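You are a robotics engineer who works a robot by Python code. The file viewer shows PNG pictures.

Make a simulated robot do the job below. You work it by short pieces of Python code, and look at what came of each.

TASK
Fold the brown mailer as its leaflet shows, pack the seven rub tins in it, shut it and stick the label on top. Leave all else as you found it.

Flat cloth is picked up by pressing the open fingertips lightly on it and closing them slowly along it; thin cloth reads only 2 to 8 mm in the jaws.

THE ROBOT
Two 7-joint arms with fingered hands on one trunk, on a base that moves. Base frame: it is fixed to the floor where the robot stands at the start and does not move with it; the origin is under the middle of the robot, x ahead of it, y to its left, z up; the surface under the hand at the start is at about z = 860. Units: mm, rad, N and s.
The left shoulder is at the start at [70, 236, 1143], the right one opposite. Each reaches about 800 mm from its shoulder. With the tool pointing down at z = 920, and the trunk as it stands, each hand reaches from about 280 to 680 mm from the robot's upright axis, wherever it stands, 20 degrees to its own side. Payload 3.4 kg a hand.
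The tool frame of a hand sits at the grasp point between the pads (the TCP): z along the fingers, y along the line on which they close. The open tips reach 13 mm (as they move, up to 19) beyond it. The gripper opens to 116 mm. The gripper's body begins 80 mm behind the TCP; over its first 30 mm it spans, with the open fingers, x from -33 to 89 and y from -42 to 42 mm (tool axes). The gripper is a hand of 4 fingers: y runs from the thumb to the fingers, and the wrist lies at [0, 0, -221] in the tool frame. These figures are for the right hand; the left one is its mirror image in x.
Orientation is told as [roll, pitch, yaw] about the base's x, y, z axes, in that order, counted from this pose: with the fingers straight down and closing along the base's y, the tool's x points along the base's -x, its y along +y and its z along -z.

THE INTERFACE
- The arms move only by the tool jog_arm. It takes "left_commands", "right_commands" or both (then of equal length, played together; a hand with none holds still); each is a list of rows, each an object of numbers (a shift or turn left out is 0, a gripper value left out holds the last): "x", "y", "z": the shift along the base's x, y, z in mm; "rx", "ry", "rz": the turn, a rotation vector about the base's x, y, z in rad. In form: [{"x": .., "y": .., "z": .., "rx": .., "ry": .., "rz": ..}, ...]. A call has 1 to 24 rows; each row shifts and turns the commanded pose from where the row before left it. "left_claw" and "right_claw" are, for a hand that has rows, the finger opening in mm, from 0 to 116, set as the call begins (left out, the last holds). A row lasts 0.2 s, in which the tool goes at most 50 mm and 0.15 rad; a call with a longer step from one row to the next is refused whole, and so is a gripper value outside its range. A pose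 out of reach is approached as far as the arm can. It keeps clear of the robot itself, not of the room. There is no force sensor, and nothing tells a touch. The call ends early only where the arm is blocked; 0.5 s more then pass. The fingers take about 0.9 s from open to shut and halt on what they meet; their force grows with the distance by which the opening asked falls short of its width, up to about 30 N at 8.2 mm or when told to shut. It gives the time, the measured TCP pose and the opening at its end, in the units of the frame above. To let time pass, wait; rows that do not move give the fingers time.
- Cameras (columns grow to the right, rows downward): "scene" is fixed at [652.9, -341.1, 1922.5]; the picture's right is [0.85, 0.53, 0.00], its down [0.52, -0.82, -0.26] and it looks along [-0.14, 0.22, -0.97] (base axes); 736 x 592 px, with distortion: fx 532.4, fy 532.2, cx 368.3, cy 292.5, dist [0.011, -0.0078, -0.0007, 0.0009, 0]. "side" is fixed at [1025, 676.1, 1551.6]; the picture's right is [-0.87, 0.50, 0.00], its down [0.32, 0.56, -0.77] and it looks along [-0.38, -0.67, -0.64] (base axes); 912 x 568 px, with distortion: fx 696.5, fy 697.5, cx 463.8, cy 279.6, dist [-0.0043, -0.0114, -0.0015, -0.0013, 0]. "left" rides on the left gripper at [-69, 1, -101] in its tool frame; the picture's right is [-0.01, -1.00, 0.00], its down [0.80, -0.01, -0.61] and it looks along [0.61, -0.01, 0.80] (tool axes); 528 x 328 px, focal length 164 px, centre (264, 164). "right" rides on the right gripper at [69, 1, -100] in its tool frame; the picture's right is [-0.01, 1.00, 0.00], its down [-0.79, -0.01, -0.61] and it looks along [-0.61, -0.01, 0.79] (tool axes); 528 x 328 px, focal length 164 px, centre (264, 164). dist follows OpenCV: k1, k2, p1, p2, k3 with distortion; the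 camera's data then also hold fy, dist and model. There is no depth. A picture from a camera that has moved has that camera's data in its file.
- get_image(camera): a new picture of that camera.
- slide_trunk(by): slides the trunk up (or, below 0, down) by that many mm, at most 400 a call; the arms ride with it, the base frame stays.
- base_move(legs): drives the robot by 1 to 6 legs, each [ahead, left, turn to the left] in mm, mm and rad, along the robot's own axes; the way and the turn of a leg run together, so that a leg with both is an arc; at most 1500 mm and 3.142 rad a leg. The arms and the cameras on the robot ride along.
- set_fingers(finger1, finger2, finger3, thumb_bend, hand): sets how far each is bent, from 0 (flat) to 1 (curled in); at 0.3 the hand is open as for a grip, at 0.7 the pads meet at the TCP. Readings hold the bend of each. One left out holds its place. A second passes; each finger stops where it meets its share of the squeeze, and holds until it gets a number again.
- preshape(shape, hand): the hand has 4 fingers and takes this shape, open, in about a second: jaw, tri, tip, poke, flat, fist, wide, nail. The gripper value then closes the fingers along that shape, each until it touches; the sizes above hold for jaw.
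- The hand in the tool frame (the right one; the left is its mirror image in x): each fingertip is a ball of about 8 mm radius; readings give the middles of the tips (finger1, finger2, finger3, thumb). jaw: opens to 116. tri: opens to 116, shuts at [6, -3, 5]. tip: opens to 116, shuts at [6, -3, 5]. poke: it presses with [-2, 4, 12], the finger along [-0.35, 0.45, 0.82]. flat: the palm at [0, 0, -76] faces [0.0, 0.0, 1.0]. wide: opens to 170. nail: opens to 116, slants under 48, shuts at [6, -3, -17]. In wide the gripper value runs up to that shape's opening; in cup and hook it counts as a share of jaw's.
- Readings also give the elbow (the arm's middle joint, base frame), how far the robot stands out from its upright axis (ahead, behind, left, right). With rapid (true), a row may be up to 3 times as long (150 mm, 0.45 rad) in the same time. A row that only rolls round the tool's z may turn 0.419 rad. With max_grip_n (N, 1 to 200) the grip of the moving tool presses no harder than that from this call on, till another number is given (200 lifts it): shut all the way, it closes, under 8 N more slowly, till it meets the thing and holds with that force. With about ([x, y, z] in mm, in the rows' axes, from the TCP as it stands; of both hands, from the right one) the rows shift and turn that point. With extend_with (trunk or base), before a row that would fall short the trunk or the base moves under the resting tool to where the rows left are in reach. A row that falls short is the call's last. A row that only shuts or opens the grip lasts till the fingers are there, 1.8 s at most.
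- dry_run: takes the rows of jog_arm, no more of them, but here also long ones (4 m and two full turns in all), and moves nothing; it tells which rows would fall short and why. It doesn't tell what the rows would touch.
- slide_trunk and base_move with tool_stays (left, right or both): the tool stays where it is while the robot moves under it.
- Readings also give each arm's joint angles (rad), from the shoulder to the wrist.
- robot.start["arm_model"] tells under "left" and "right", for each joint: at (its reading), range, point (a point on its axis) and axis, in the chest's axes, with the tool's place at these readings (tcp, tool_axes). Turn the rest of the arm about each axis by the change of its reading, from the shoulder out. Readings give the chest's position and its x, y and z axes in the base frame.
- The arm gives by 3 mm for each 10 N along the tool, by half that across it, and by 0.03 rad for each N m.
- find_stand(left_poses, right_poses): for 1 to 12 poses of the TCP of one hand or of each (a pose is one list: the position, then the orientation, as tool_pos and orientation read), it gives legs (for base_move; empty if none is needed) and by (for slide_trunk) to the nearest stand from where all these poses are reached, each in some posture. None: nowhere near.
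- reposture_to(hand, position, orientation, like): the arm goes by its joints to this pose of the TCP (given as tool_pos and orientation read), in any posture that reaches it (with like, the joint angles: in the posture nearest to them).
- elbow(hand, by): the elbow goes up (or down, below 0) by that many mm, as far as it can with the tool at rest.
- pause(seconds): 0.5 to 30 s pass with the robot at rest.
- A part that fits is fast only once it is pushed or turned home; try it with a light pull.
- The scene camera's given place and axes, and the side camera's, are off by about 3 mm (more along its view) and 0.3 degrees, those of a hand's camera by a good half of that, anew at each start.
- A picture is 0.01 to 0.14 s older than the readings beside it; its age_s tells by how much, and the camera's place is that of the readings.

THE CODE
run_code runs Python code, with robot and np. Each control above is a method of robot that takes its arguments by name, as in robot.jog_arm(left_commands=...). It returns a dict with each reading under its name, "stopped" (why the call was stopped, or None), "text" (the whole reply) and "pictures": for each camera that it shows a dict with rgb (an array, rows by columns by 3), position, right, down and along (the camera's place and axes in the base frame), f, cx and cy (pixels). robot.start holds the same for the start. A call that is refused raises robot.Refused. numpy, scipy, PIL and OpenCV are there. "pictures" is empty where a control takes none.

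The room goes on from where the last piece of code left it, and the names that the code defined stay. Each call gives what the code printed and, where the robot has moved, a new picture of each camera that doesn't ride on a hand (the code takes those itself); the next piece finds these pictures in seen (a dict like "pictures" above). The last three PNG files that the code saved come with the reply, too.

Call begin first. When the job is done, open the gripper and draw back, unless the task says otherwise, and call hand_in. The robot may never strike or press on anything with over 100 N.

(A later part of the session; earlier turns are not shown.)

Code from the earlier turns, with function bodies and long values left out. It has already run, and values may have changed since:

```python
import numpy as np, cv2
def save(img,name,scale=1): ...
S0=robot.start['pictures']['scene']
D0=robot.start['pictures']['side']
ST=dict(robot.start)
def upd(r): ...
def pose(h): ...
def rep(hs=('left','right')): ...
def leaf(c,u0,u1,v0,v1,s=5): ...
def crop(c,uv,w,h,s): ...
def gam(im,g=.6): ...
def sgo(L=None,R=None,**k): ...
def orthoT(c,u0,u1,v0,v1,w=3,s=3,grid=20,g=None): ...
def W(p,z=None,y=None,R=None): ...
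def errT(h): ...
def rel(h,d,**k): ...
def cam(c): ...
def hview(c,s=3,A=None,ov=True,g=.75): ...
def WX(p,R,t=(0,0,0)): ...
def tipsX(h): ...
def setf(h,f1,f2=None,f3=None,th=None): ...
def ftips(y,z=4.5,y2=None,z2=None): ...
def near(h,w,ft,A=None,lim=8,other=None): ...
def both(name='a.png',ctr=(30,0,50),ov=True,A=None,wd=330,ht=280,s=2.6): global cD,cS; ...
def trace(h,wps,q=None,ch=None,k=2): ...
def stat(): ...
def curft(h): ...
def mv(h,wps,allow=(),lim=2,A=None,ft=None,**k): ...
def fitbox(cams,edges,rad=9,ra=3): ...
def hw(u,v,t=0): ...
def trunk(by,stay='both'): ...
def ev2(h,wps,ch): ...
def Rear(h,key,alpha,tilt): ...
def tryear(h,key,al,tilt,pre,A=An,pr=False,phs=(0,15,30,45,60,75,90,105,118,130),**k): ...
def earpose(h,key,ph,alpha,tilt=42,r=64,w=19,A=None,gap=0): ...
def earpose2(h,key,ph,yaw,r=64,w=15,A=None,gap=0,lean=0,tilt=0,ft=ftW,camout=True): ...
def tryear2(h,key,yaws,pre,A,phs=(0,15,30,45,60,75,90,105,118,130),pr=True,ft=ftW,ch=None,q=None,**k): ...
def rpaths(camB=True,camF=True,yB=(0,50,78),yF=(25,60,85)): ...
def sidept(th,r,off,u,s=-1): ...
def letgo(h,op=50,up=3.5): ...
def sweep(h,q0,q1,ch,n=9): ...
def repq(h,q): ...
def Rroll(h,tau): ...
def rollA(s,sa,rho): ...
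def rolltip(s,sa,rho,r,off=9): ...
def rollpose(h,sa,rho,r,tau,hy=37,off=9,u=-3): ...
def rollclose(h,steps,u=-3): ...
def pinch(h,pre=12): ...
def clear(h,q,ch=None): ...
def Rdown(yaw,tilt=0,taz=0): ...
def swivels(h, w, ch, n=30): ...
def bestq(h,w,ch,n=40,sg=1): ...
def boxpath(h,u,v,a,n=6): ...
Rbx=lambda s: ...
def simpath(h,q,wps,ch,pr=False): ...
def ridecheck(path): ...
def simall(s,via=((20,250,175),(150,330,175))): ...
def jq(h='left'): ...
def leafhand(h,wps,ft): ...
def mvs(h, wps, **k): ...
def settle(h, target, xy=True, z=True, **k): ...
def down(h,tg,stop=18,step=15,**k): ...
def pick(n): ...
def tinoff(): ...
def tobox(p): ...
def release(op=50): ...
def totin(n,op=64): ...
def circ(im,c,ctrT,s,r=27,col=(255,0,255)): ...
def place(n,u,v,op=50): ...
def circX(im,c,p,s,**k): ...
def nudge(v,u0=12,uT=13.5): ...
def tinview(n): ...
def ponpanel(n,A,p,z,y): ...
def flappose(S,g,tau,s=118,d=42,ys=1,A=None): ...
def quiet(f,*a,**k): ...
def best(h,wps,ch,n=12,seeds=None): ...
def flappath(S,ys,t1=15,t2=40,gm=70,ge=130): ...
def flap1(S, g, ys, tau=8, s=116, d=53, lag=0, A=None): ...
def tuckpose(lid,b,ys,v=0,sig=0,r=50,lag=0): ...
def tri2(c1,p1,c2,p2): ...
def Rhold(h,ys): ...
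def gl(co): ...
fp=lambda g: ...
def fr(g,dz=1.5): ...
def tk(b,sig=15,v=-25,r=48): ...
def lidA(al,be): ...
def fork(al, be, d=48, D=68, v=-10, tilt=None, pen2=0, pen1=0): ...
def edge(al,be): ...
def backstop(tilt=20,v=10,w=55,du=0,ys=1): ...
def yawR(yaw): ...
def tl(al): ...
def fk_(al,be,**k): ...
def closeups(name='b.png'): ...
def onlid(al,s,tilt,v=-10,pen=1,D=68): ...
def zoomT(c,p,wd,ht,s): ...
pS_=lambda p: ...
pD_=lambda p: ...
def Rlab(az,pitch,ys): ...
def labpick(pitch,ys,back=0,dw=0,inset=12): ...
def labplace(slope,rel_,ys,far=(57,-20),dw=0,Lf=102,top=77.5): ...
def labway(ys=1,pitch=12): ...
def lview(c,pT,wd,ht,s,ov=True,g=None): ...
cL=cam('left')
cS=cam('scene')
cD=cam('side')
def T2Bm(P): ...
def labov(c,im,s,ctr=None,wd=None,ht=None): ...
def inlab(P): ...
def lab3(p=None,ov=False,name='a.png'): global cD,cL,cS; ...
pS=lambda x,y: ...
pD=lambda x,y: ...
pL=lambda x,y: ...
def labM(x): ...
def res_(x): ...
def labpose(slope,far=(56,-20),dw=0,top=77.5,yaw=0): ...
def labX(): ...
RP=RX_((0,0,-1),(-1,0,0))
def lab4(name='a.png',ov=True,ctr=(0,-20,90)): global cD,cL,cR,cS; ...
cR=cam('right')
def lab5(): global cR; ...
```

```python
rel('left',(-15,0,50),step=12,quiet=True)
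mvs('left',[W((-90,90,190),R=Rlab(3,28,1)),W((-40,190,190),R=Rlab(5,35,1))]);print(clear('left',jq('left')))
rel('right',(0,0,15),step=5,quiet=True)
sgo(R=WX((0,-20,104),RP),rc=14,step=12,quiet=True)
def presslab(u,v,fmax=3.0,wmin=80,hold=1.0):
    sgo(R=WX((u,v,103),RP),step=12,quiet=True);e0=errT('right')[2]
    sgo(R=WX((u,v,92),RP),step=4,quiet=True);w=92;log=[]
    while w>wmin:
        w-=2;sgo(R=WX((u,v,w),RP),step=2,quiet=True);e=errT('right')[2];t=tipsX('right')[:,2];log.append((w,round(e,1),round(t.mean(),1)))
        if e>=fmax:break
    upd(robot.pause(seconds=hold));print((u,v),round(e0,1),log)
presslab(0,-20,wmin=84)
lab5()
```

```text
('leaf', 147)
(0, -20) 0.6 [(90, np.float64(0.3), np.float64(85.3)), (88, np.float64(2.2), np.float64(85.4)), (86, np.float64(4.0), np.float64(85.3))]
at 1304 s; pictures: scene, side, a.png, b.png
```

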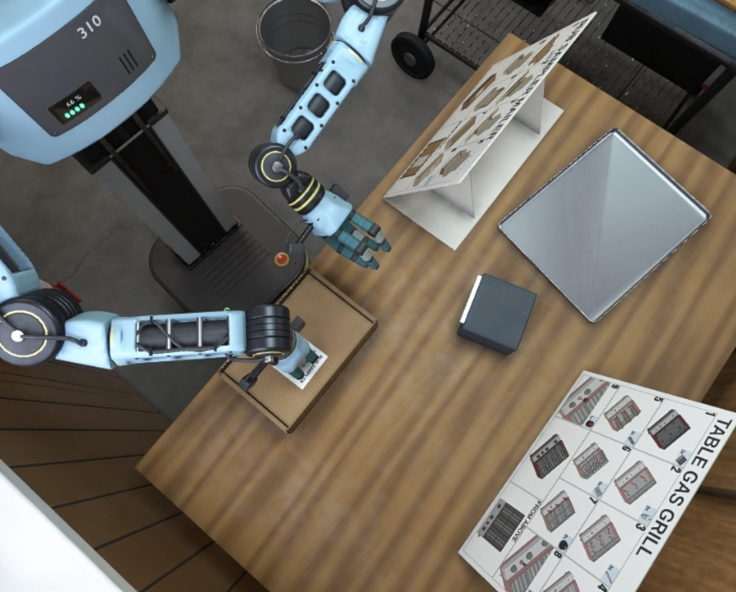

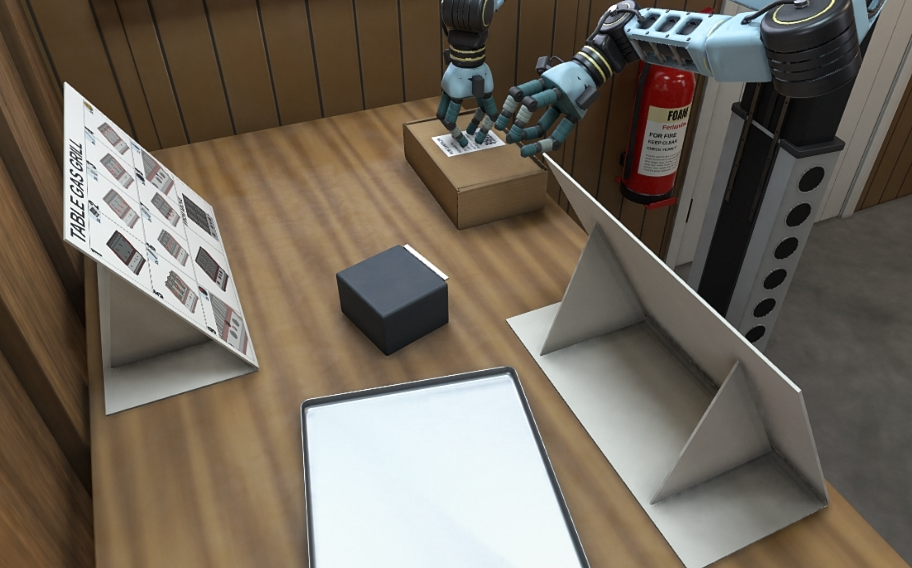

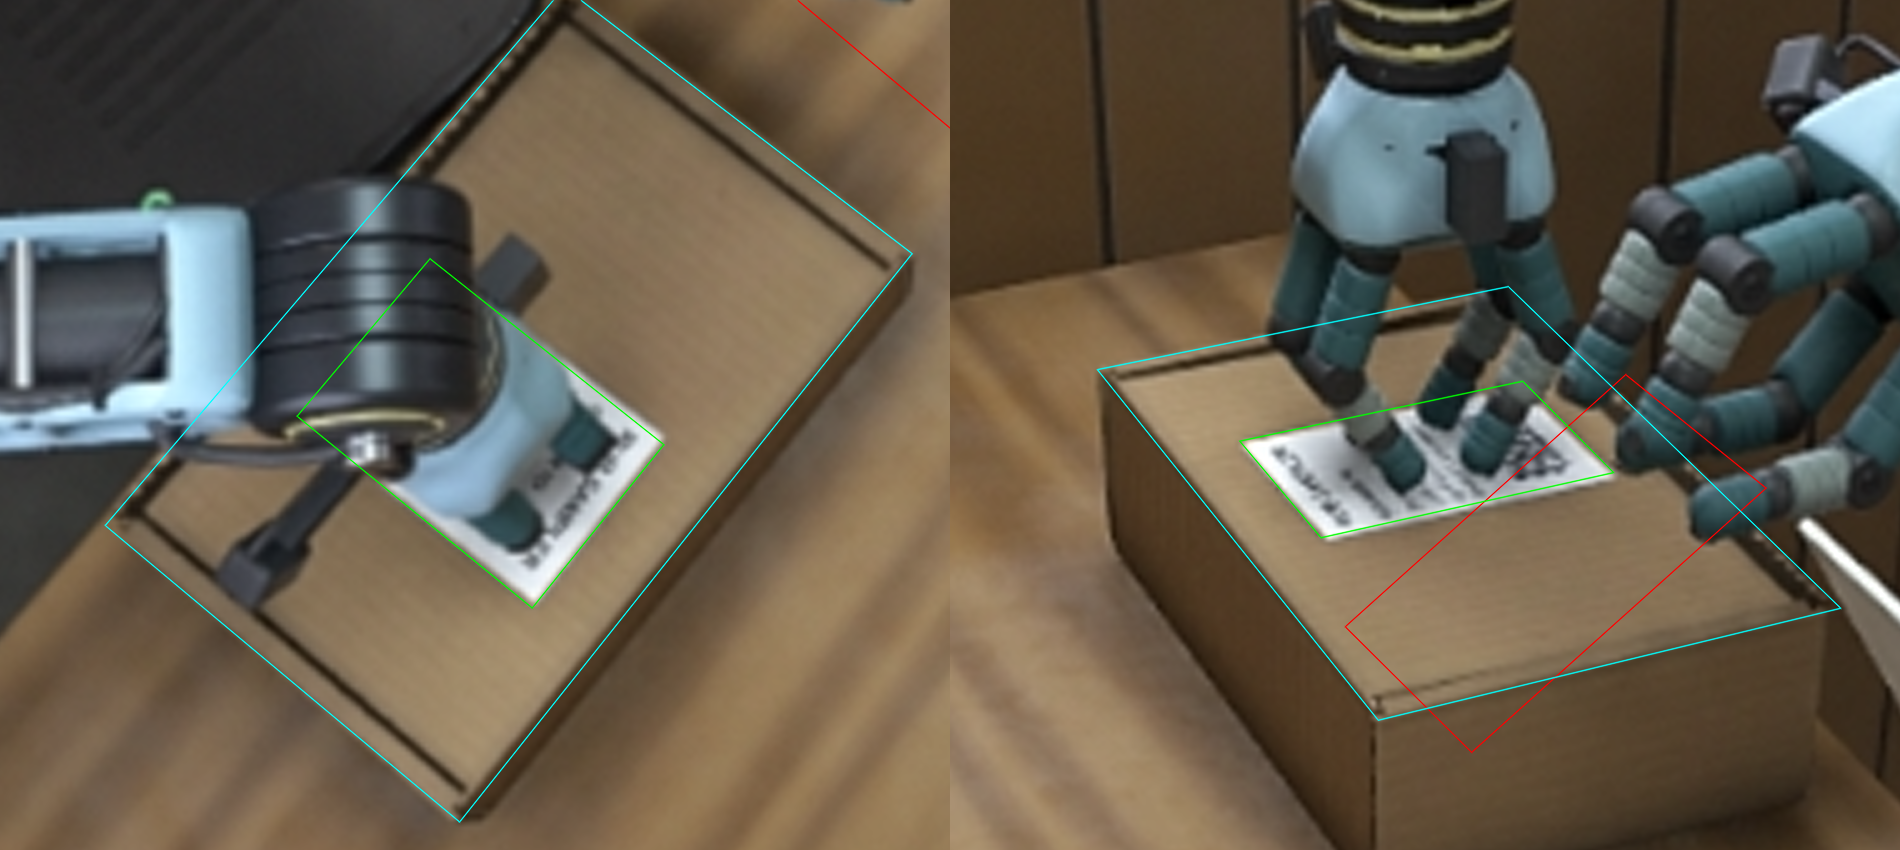

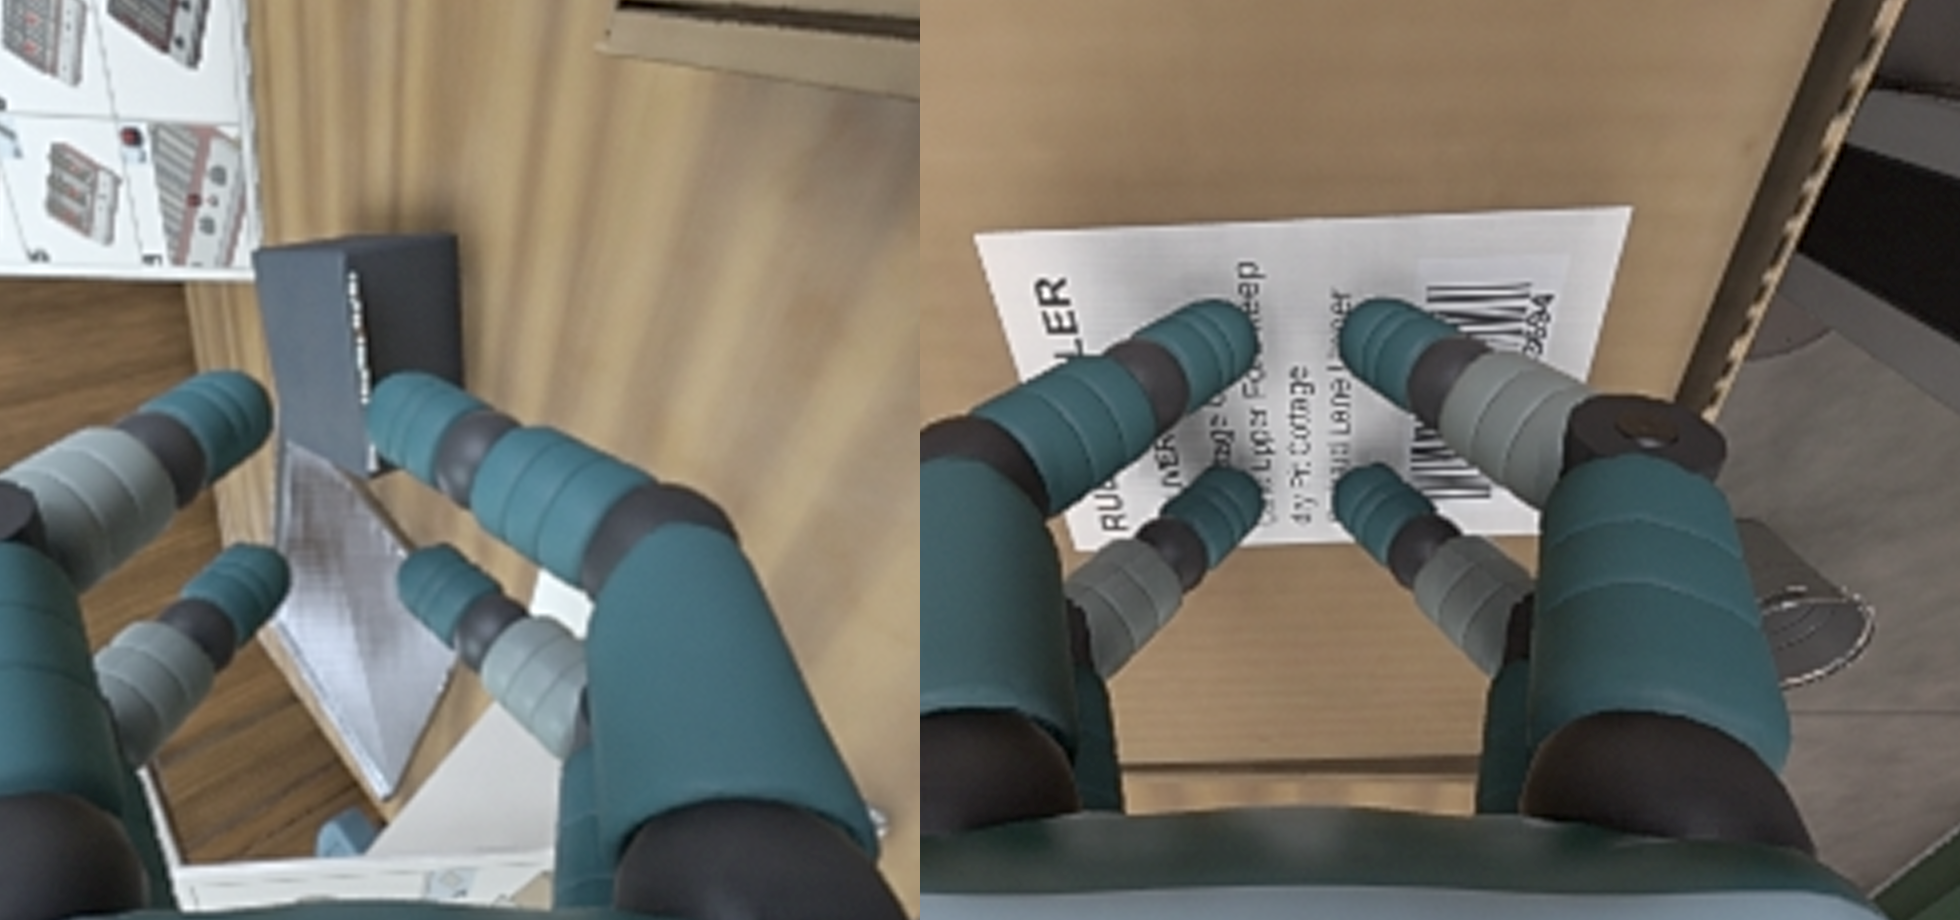

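```python
for u,v in[(33,-30),(33,-10),(10,-12),(-10,-28),(-33,-30),(-33,-10)]:
    rel('right',(0,0,16),step=5,quiet=True)
    presslab(u,v,fmax=2.8,wmin=82,hold=1.0)
rel('right',(0,0,16),step=5,quiet=True)
mvs('right',[WX((-20,-30,150),RP)])
upd(robot.pause(seconds=.5))
lab4(ov=False);cR=cam('right');save(hview(cR,3,ov=False),'b.png')
```

```text
(33, -30) -0.2 [(90, np.float64(-0.1), np.float64(85.2)), (88, np.float64(1.9), np.float64(84.9)), (86, np.float64(4.4), np.float64(86.1))]
(33, -10) -0.8 [(90, np.float64(1.5), np.float64(86.9)), (88, np.float64(3.3), np.float64(86.8))]
(10, -12) -2.1 [(90, np.float64(1.1), np.float64(86.1)), (88, np.float64(3.0), np.float64(86.2))]
(-10, -28) -2.6 [(90, np.float64(0.0), np.float64(84.9)), (88, np.float64(3.4), np.float64(87.0))]
(-33, -30) -1.2 [(90, np.float64(-0.1), np.float64(85.2)), (88, np.float64(1.4), np.float64(85.0)), (86, np.float64(1.9), np.float64(83.3)), (84, np.float64(3.7), np.float64(83.1))]
(-33, -10) -1.3 [(90, np.float64(-0.7), np.float64(85.1)), (88, np.float64(1.2), np.float64(84.8)), (86, np.float64(3.4), np.float64(84.6))]
at 1342 s; pictures: scene, side, a.png, b.png
```

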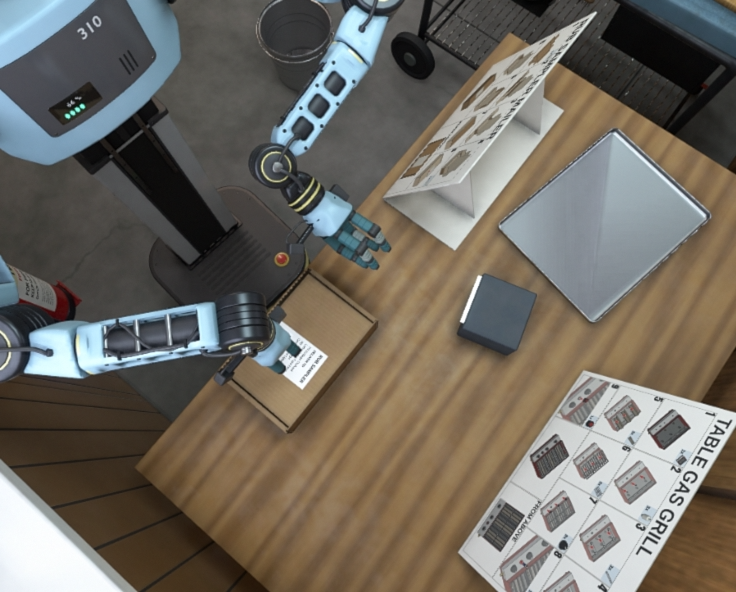

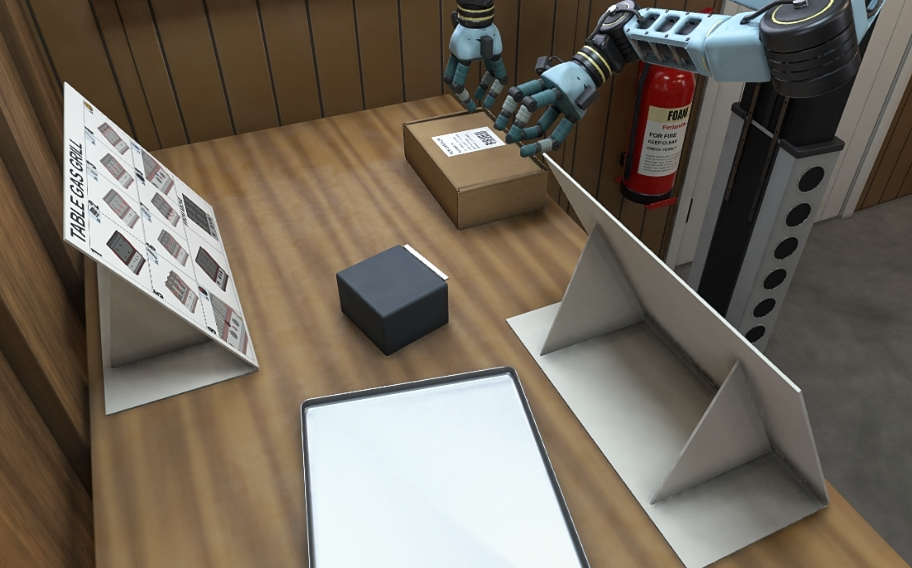

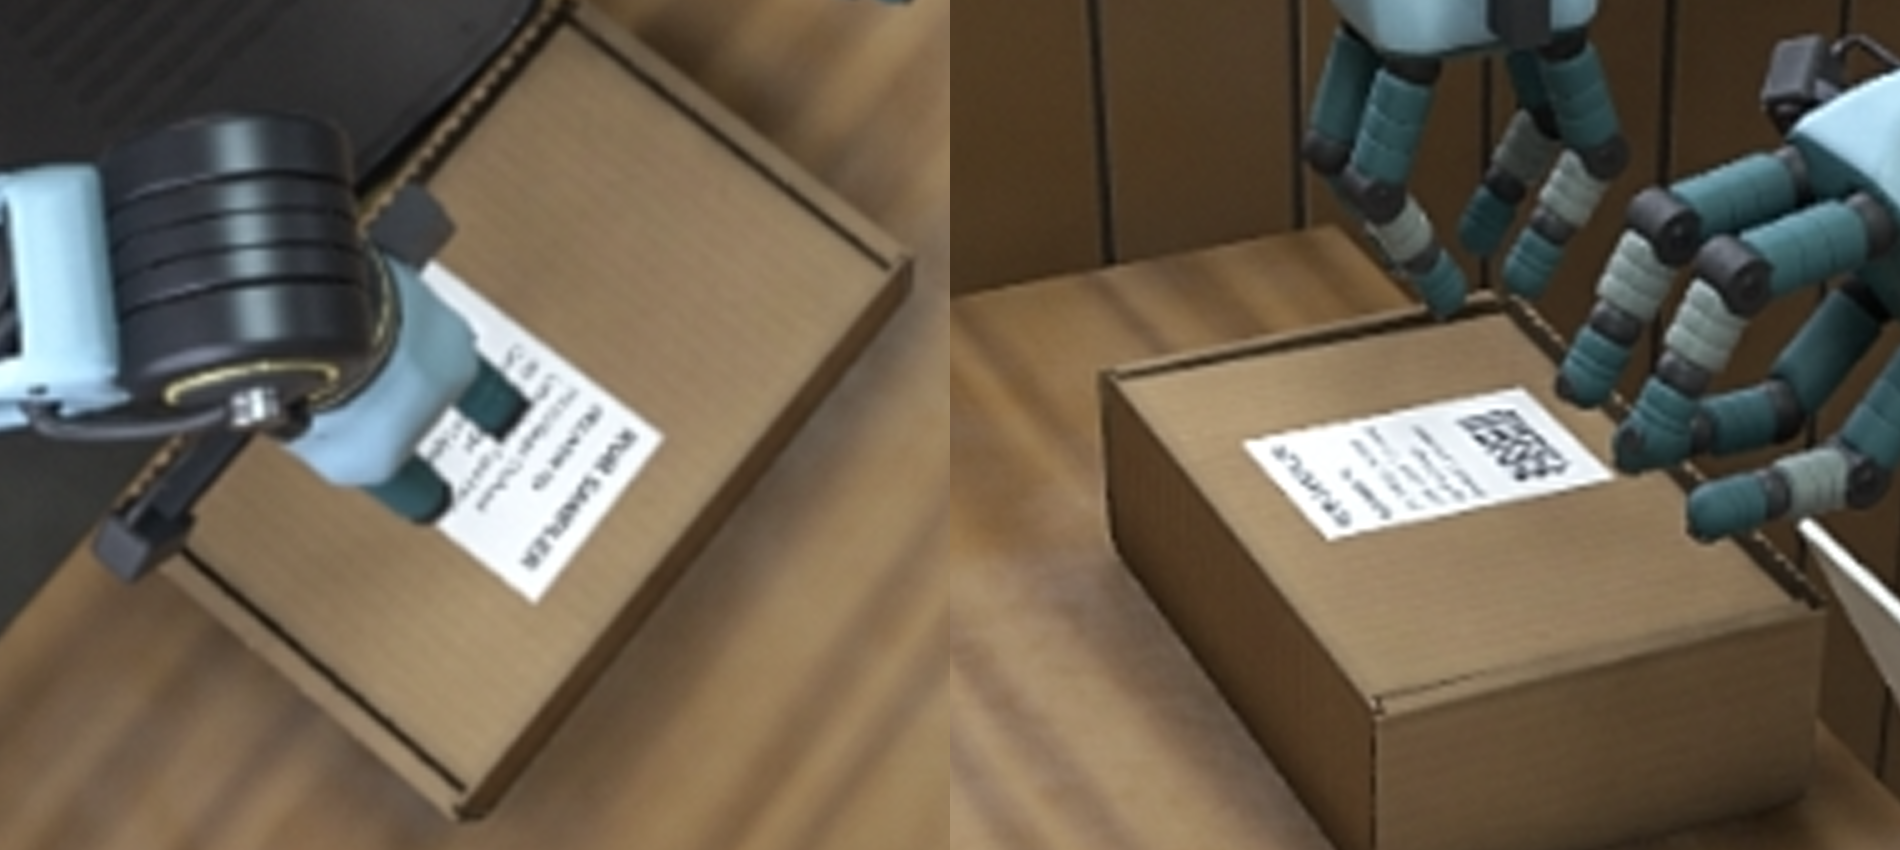

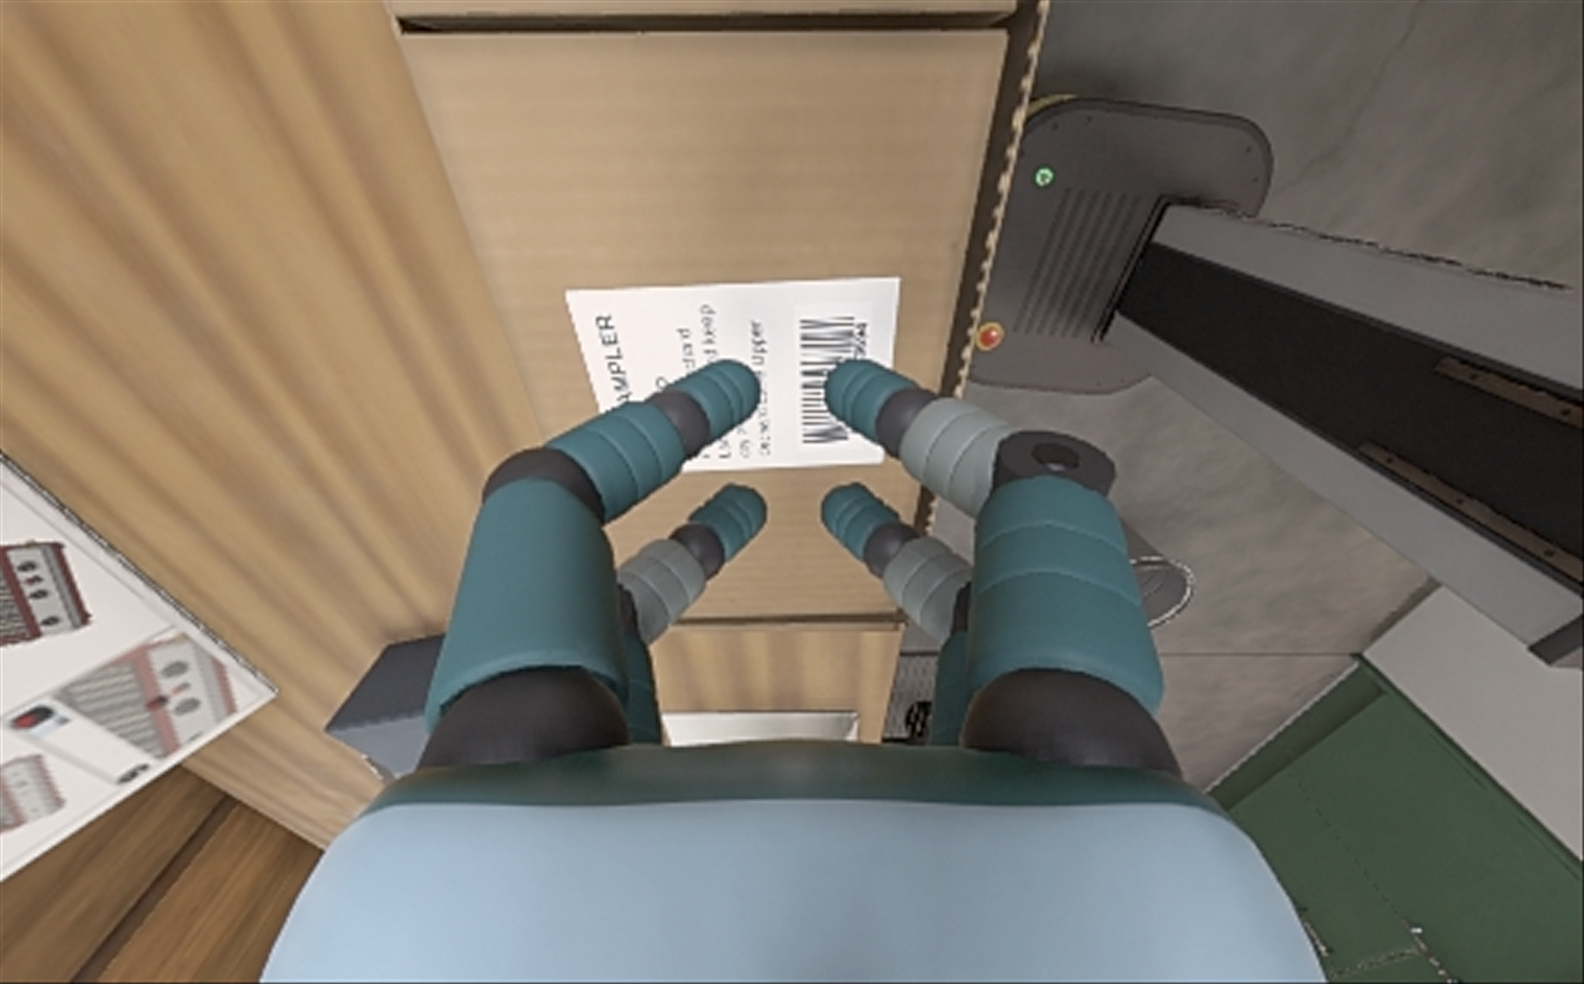

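```python
cR0=cR;cS0_=cS;cD0_=cD
sgo(R=WX((10,-24,103),RP),step=12,quiet=True)
sgo(R=WX((10,-24,92),RP),step=4,quiet=True)
sgo(R=WX((10,-24,88.5),RP),step=2,quiet=True);print(np.round(errT('right'),1),np.round(tipsX('right'),1))
rel('right',(0,9,0),step=1.5,quiet=True);print(np.round(errT('right'),1),np.round(tipsX('right'),1))
rel('right',(0,0,16),step=4,quiet=True)
mvs('right',[WX((-20,-30,150),RP)]);upd(robot.pause(seconds=.5))
cR=cam('right');cS=cam('scene');cD=cam('side')
a=orthoT(cR0,-160,50,-160,40,w=77,s=4,grid=20);b=orthoT(cR,-160,50,-160,40,w=77,s=4,grid=20)
save(np.hstack([a,b]),'a.png')
a=orthoT(cD0_,-160,50,-160,140,w=77,s=3,grid=20);b=orthoT(cD,-160,50,-160,140,w=77,s=3,grid=20)
save(np.hstack([a,b]),'b.png')
```

```text
[ 1.4 -1.3  2.5] [[ -3.7 -44.9  85.9]
 [ -3.3  -6.7  86.6]
 [ 26.6  -5.8  86.9]
 [ 26.3 -44.6  86.2]]
[ 2.2 -3.3  1.5] [[ -3.  -37.8  85. ]
 [ -2.4   0.4  85.5]
 [ 26.8   0.6  86. ]
 [ 27.4 -36.1  86.4]]
at 1350 s; pictures: scene, side, a.png, b.png
```

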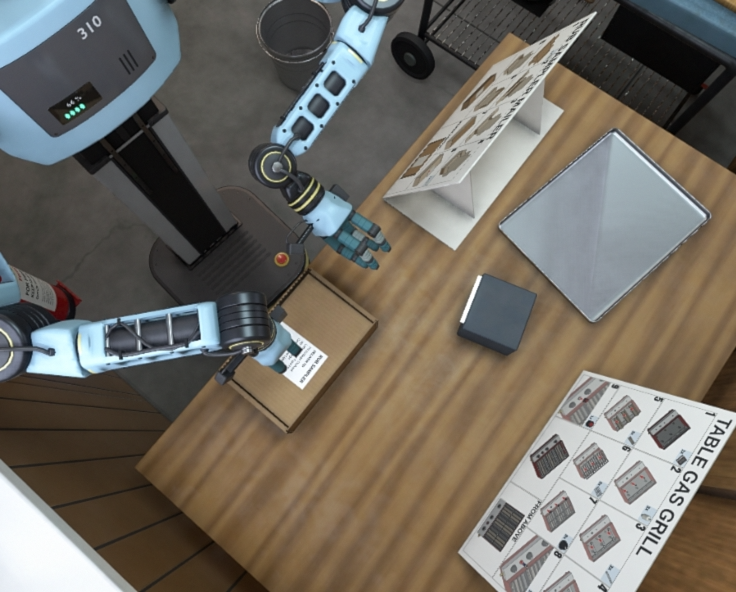

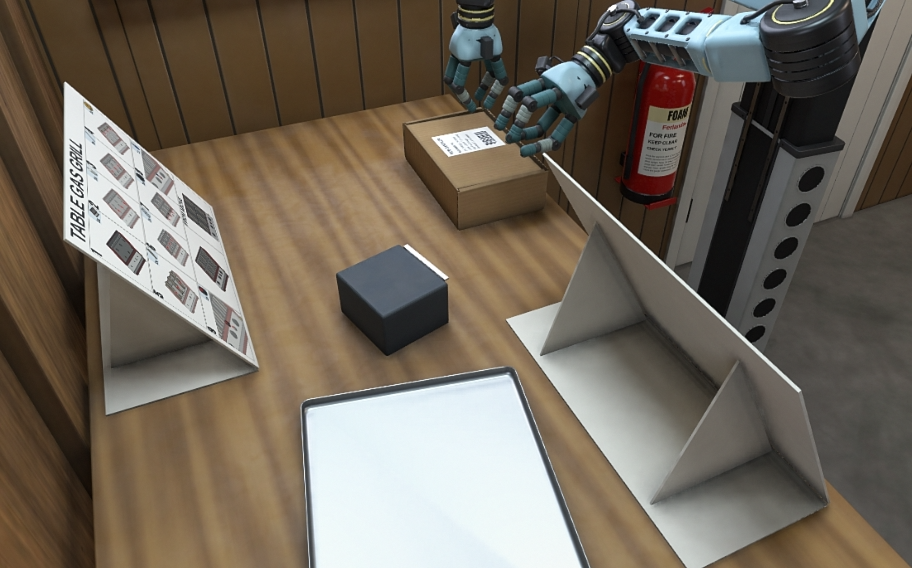

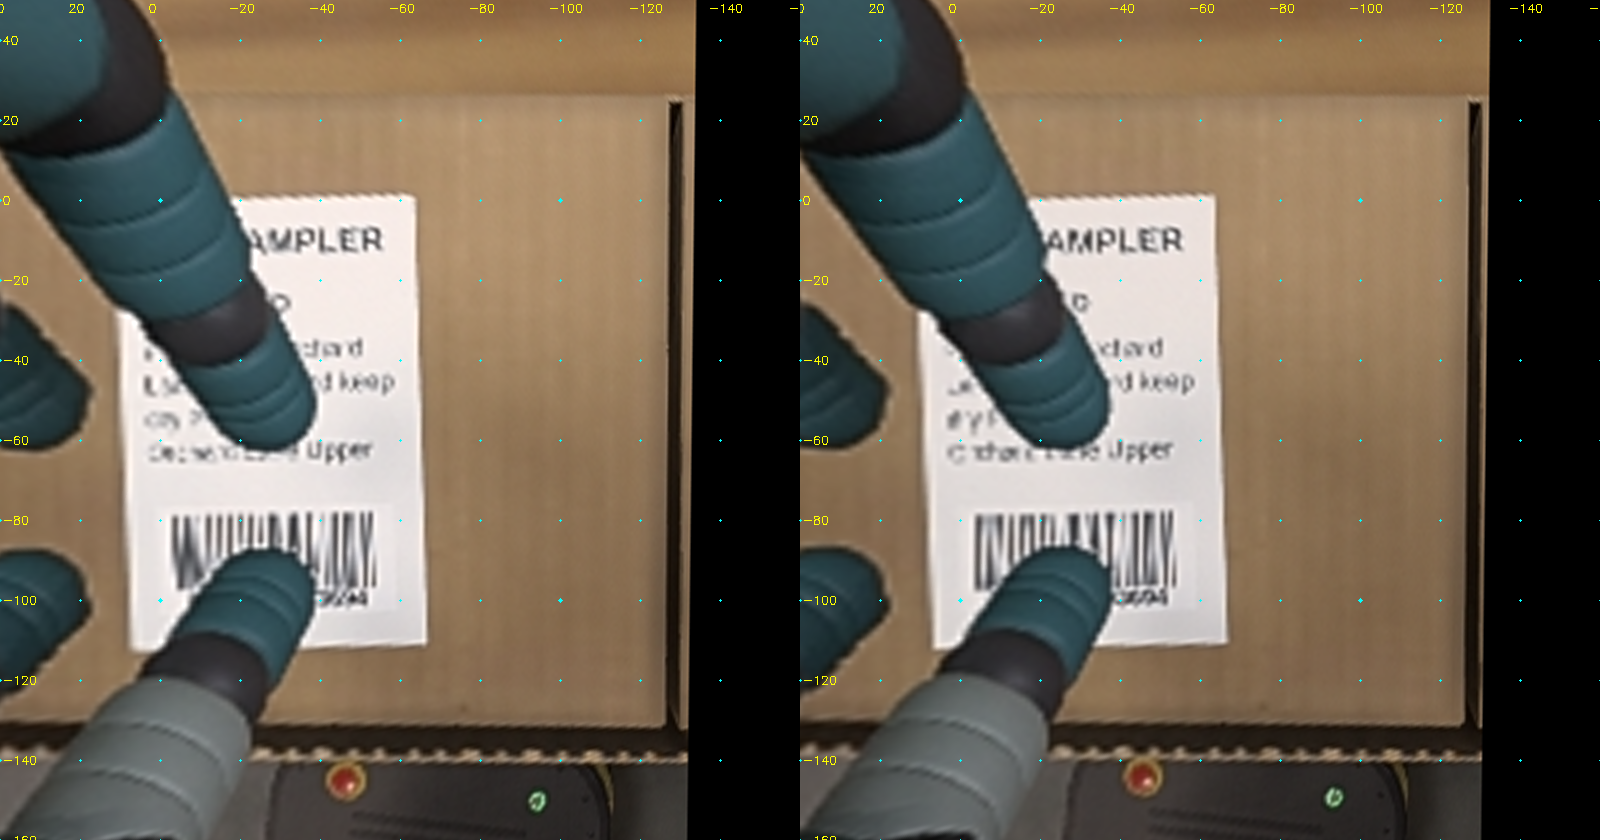

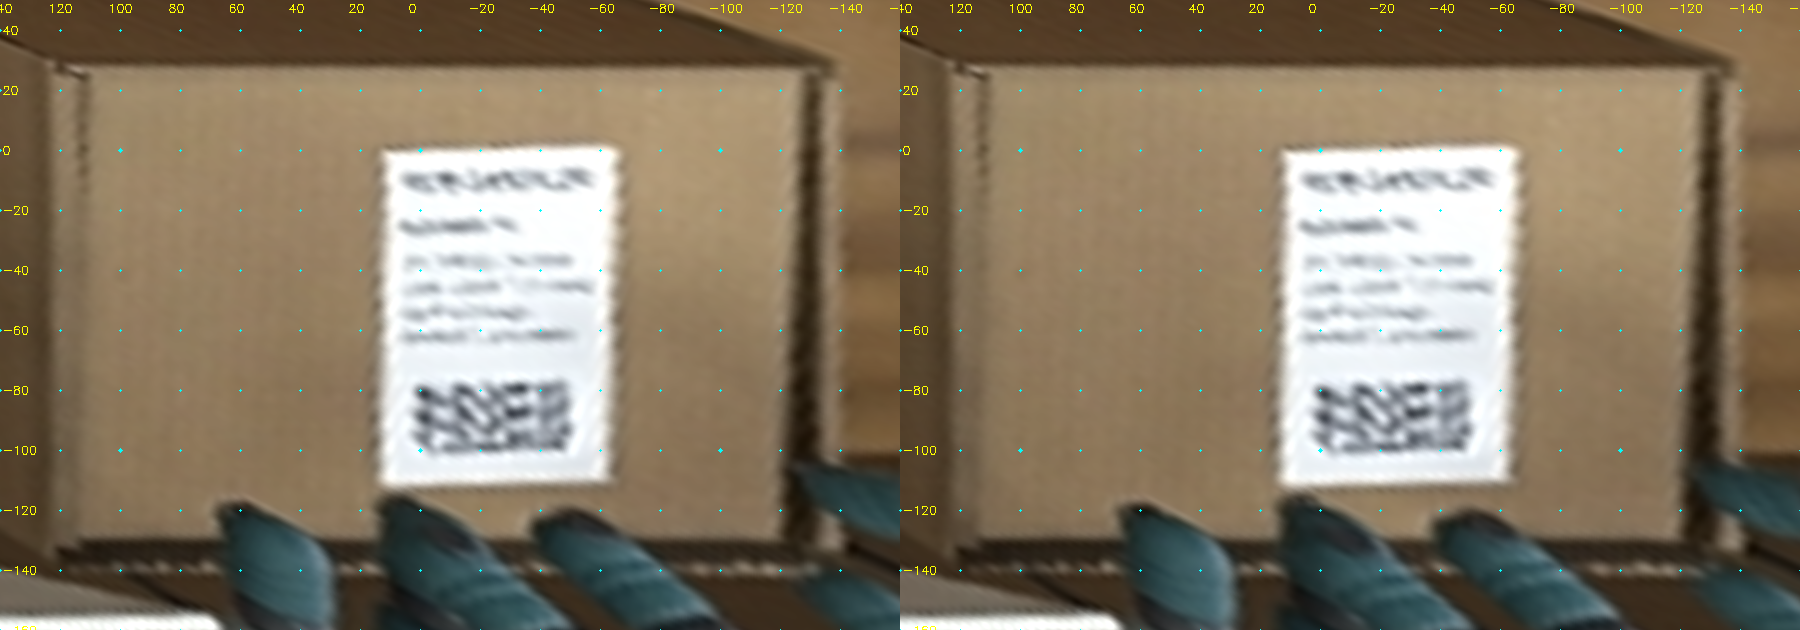

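```python
wr=[WX((-60,-60,220),RP),WX((-150,-90,240),RP)]
trace('right',wr,k=4)
wl=[W((-110,190,260),R=Rlab(5,50,1)),W((-170,190,270),R=Rlab(5,60,1))]
trace('left',wl,k=4)
mv('right',[wr[0]],rc=70,quiet=True);mvs('right',wr[1:])
mv('left',[wl[0]],lc=70,quiet=True);mvs('left',wl[1:])
rep();print(clear('left',jq('left')),clear('right',jq('right')))
upd(robot.pause(seconds=10))
stat()
both('a.png',ctr=(0,0,50),ov=False,wd=240,ht=220,s=4)
cL=cam('left');cR=cam('right');save(np.hstack([hview(cL,1.85,ov=False),hview(cR,1.85,ov=False)]),'b.png')
```

```text
[ 1.17  0.45 -1.28  1.5   1.2  -1.64 -2.27] True ('sill', 79) [-301. -260.  377.]
    [ 1.19  0.66 -1.2   1.83  1.31 -1.77 -2.16] True ('sill', 48) [-327. -309.  394.]
    [ 1.14  0.86 -1.14  2.14  1.39 -1.79 -2.05] True ('sill', 29) [-367. -350.  400.]
    [ 1.3   0.75 -1.74  2.18  0.32 -1.54  1.76] True ('leaf', 160) [-254.  472.  407.]
    [ 1.4   0.8  -1.53  2.39  0.8  -1.72  1.72] True ('leaf', 216) [-255.  483.  436.]
    [ 1.41  0.8  -1.46  2.46  0.98 -1.78  1.76] True ('leaf', 242) [-255.  483.  438.]
left p [ 360.8  -75.1 1130.4] o [0.527, -0.003, -1.593] err [-0.6 -2.5  0.4] [-0.003 -0.003 -0.005] open 69.9 q [ 1.38  0.8  -1.45  2.46  0.96 -1.78  1.75] elb [ 306.  227. 1296.]
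right p [ 297.  -355.8 1100.3] o [0.001, -0.001, 1.465] err [ 0.9 -0.2  0.3] [ 0.001  0.001 -0.003] open 69.0 q [ 1.15  0.86 -1.16  2.14  1.39 -1.78 -2.04] elb [ 106. -590. 1263.]
('leaf', 244) ('sill', 32)
leafS 0.0 -0.0 (0.98); leafD -0.1 -0.1 (0.99); disp -0.2 0.1 (0.38); grill -0.0 0.0 (0.99); tray 0.0 0.2 (0.24)
at 1365 s; pictures: scene, side, a.png, b.png
```

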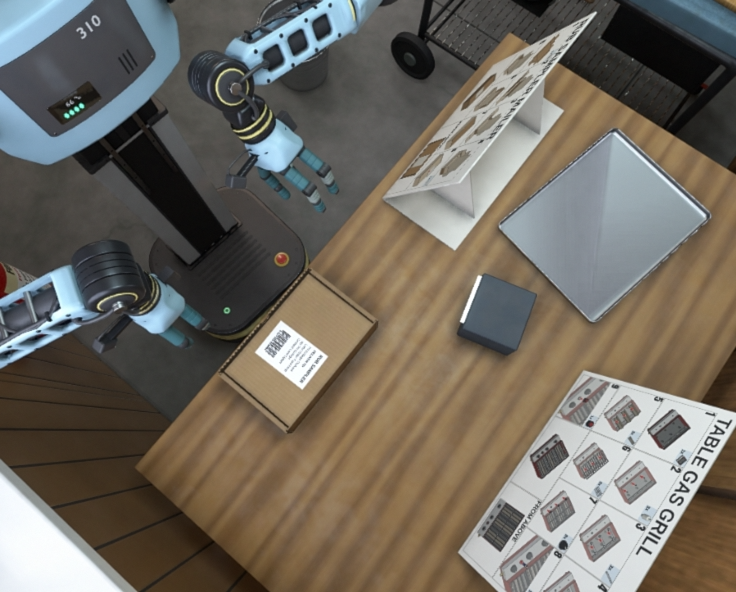

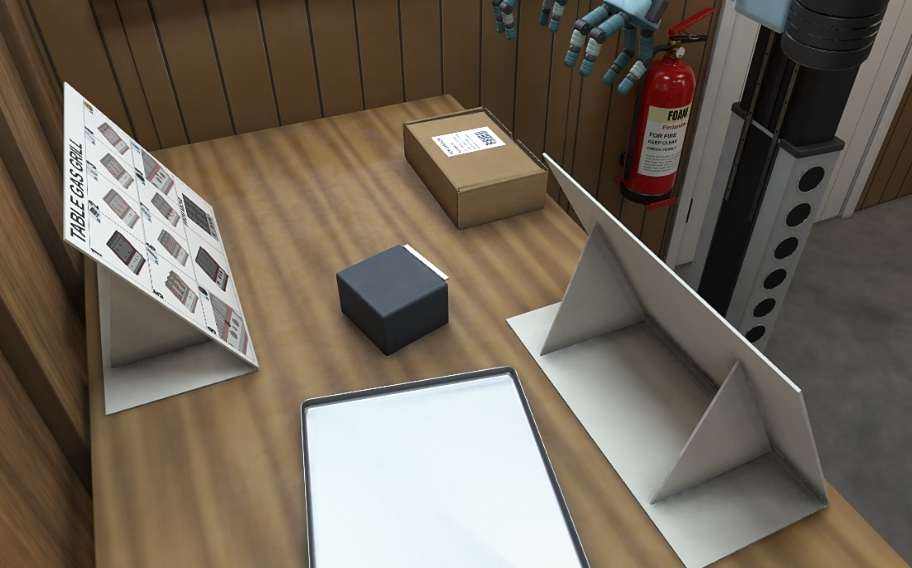

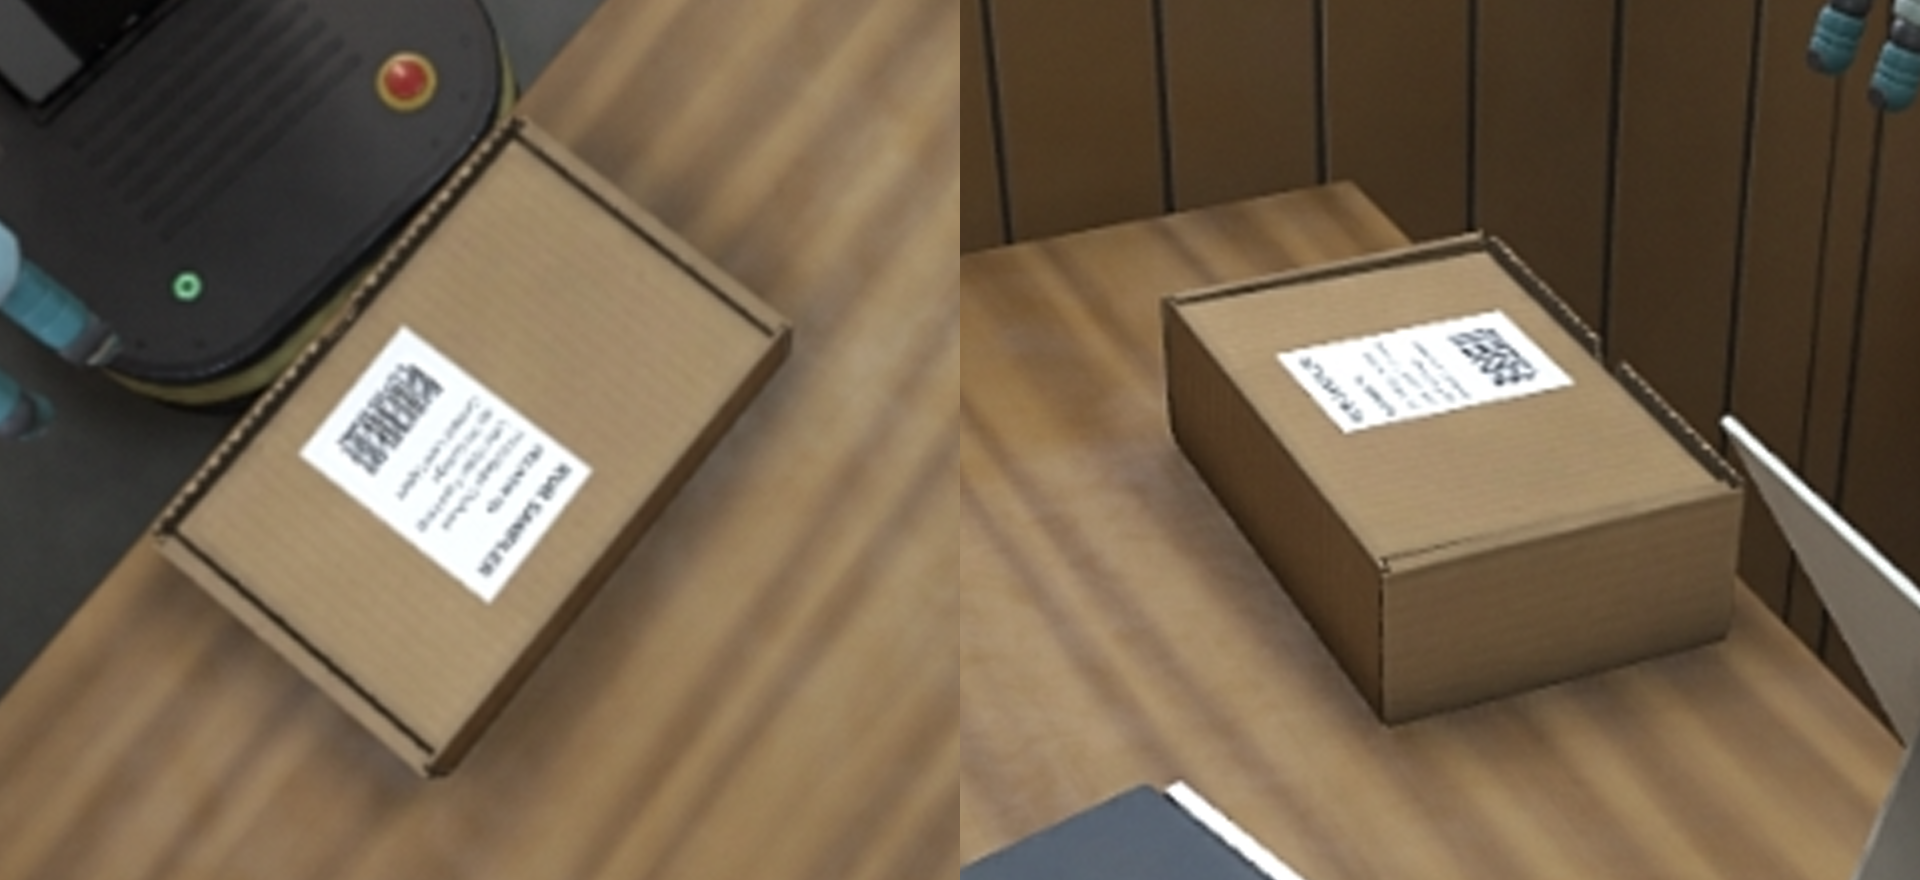

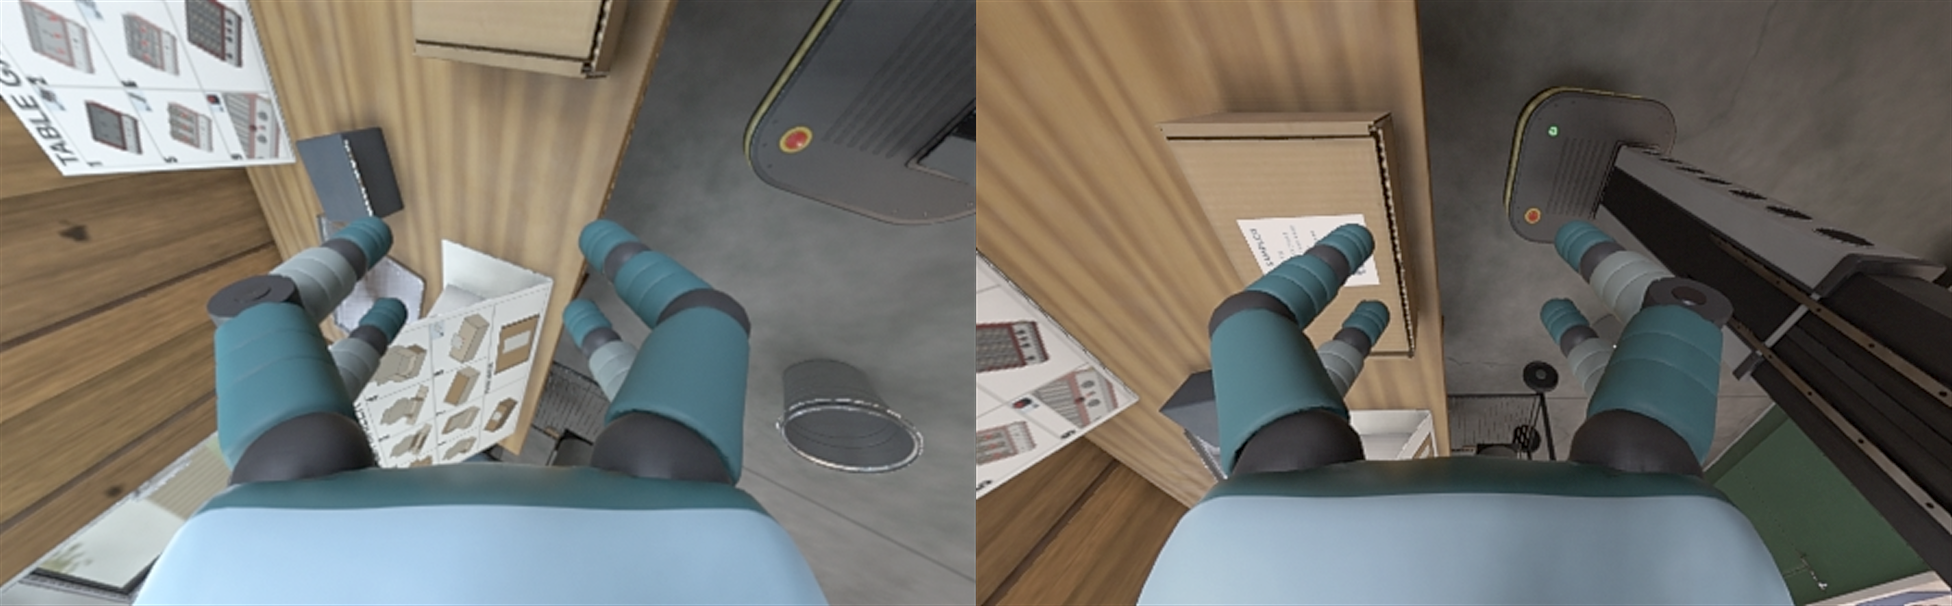

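```python
cS=cam('scene');cD=cam('side')
save(np.hstack([S0['rgb'],cS['rgb']]),'a.png');save(np.hstack([D0['rgb'],cD['rgb']]),'b.png')
save(leaf(cL,0,1,0,1) if False else gam(crop(cL,(240,215),130,100,8),.8),'c.png')
```

```text
at 1365 s; pictures: a.png, b.png, c.png
```

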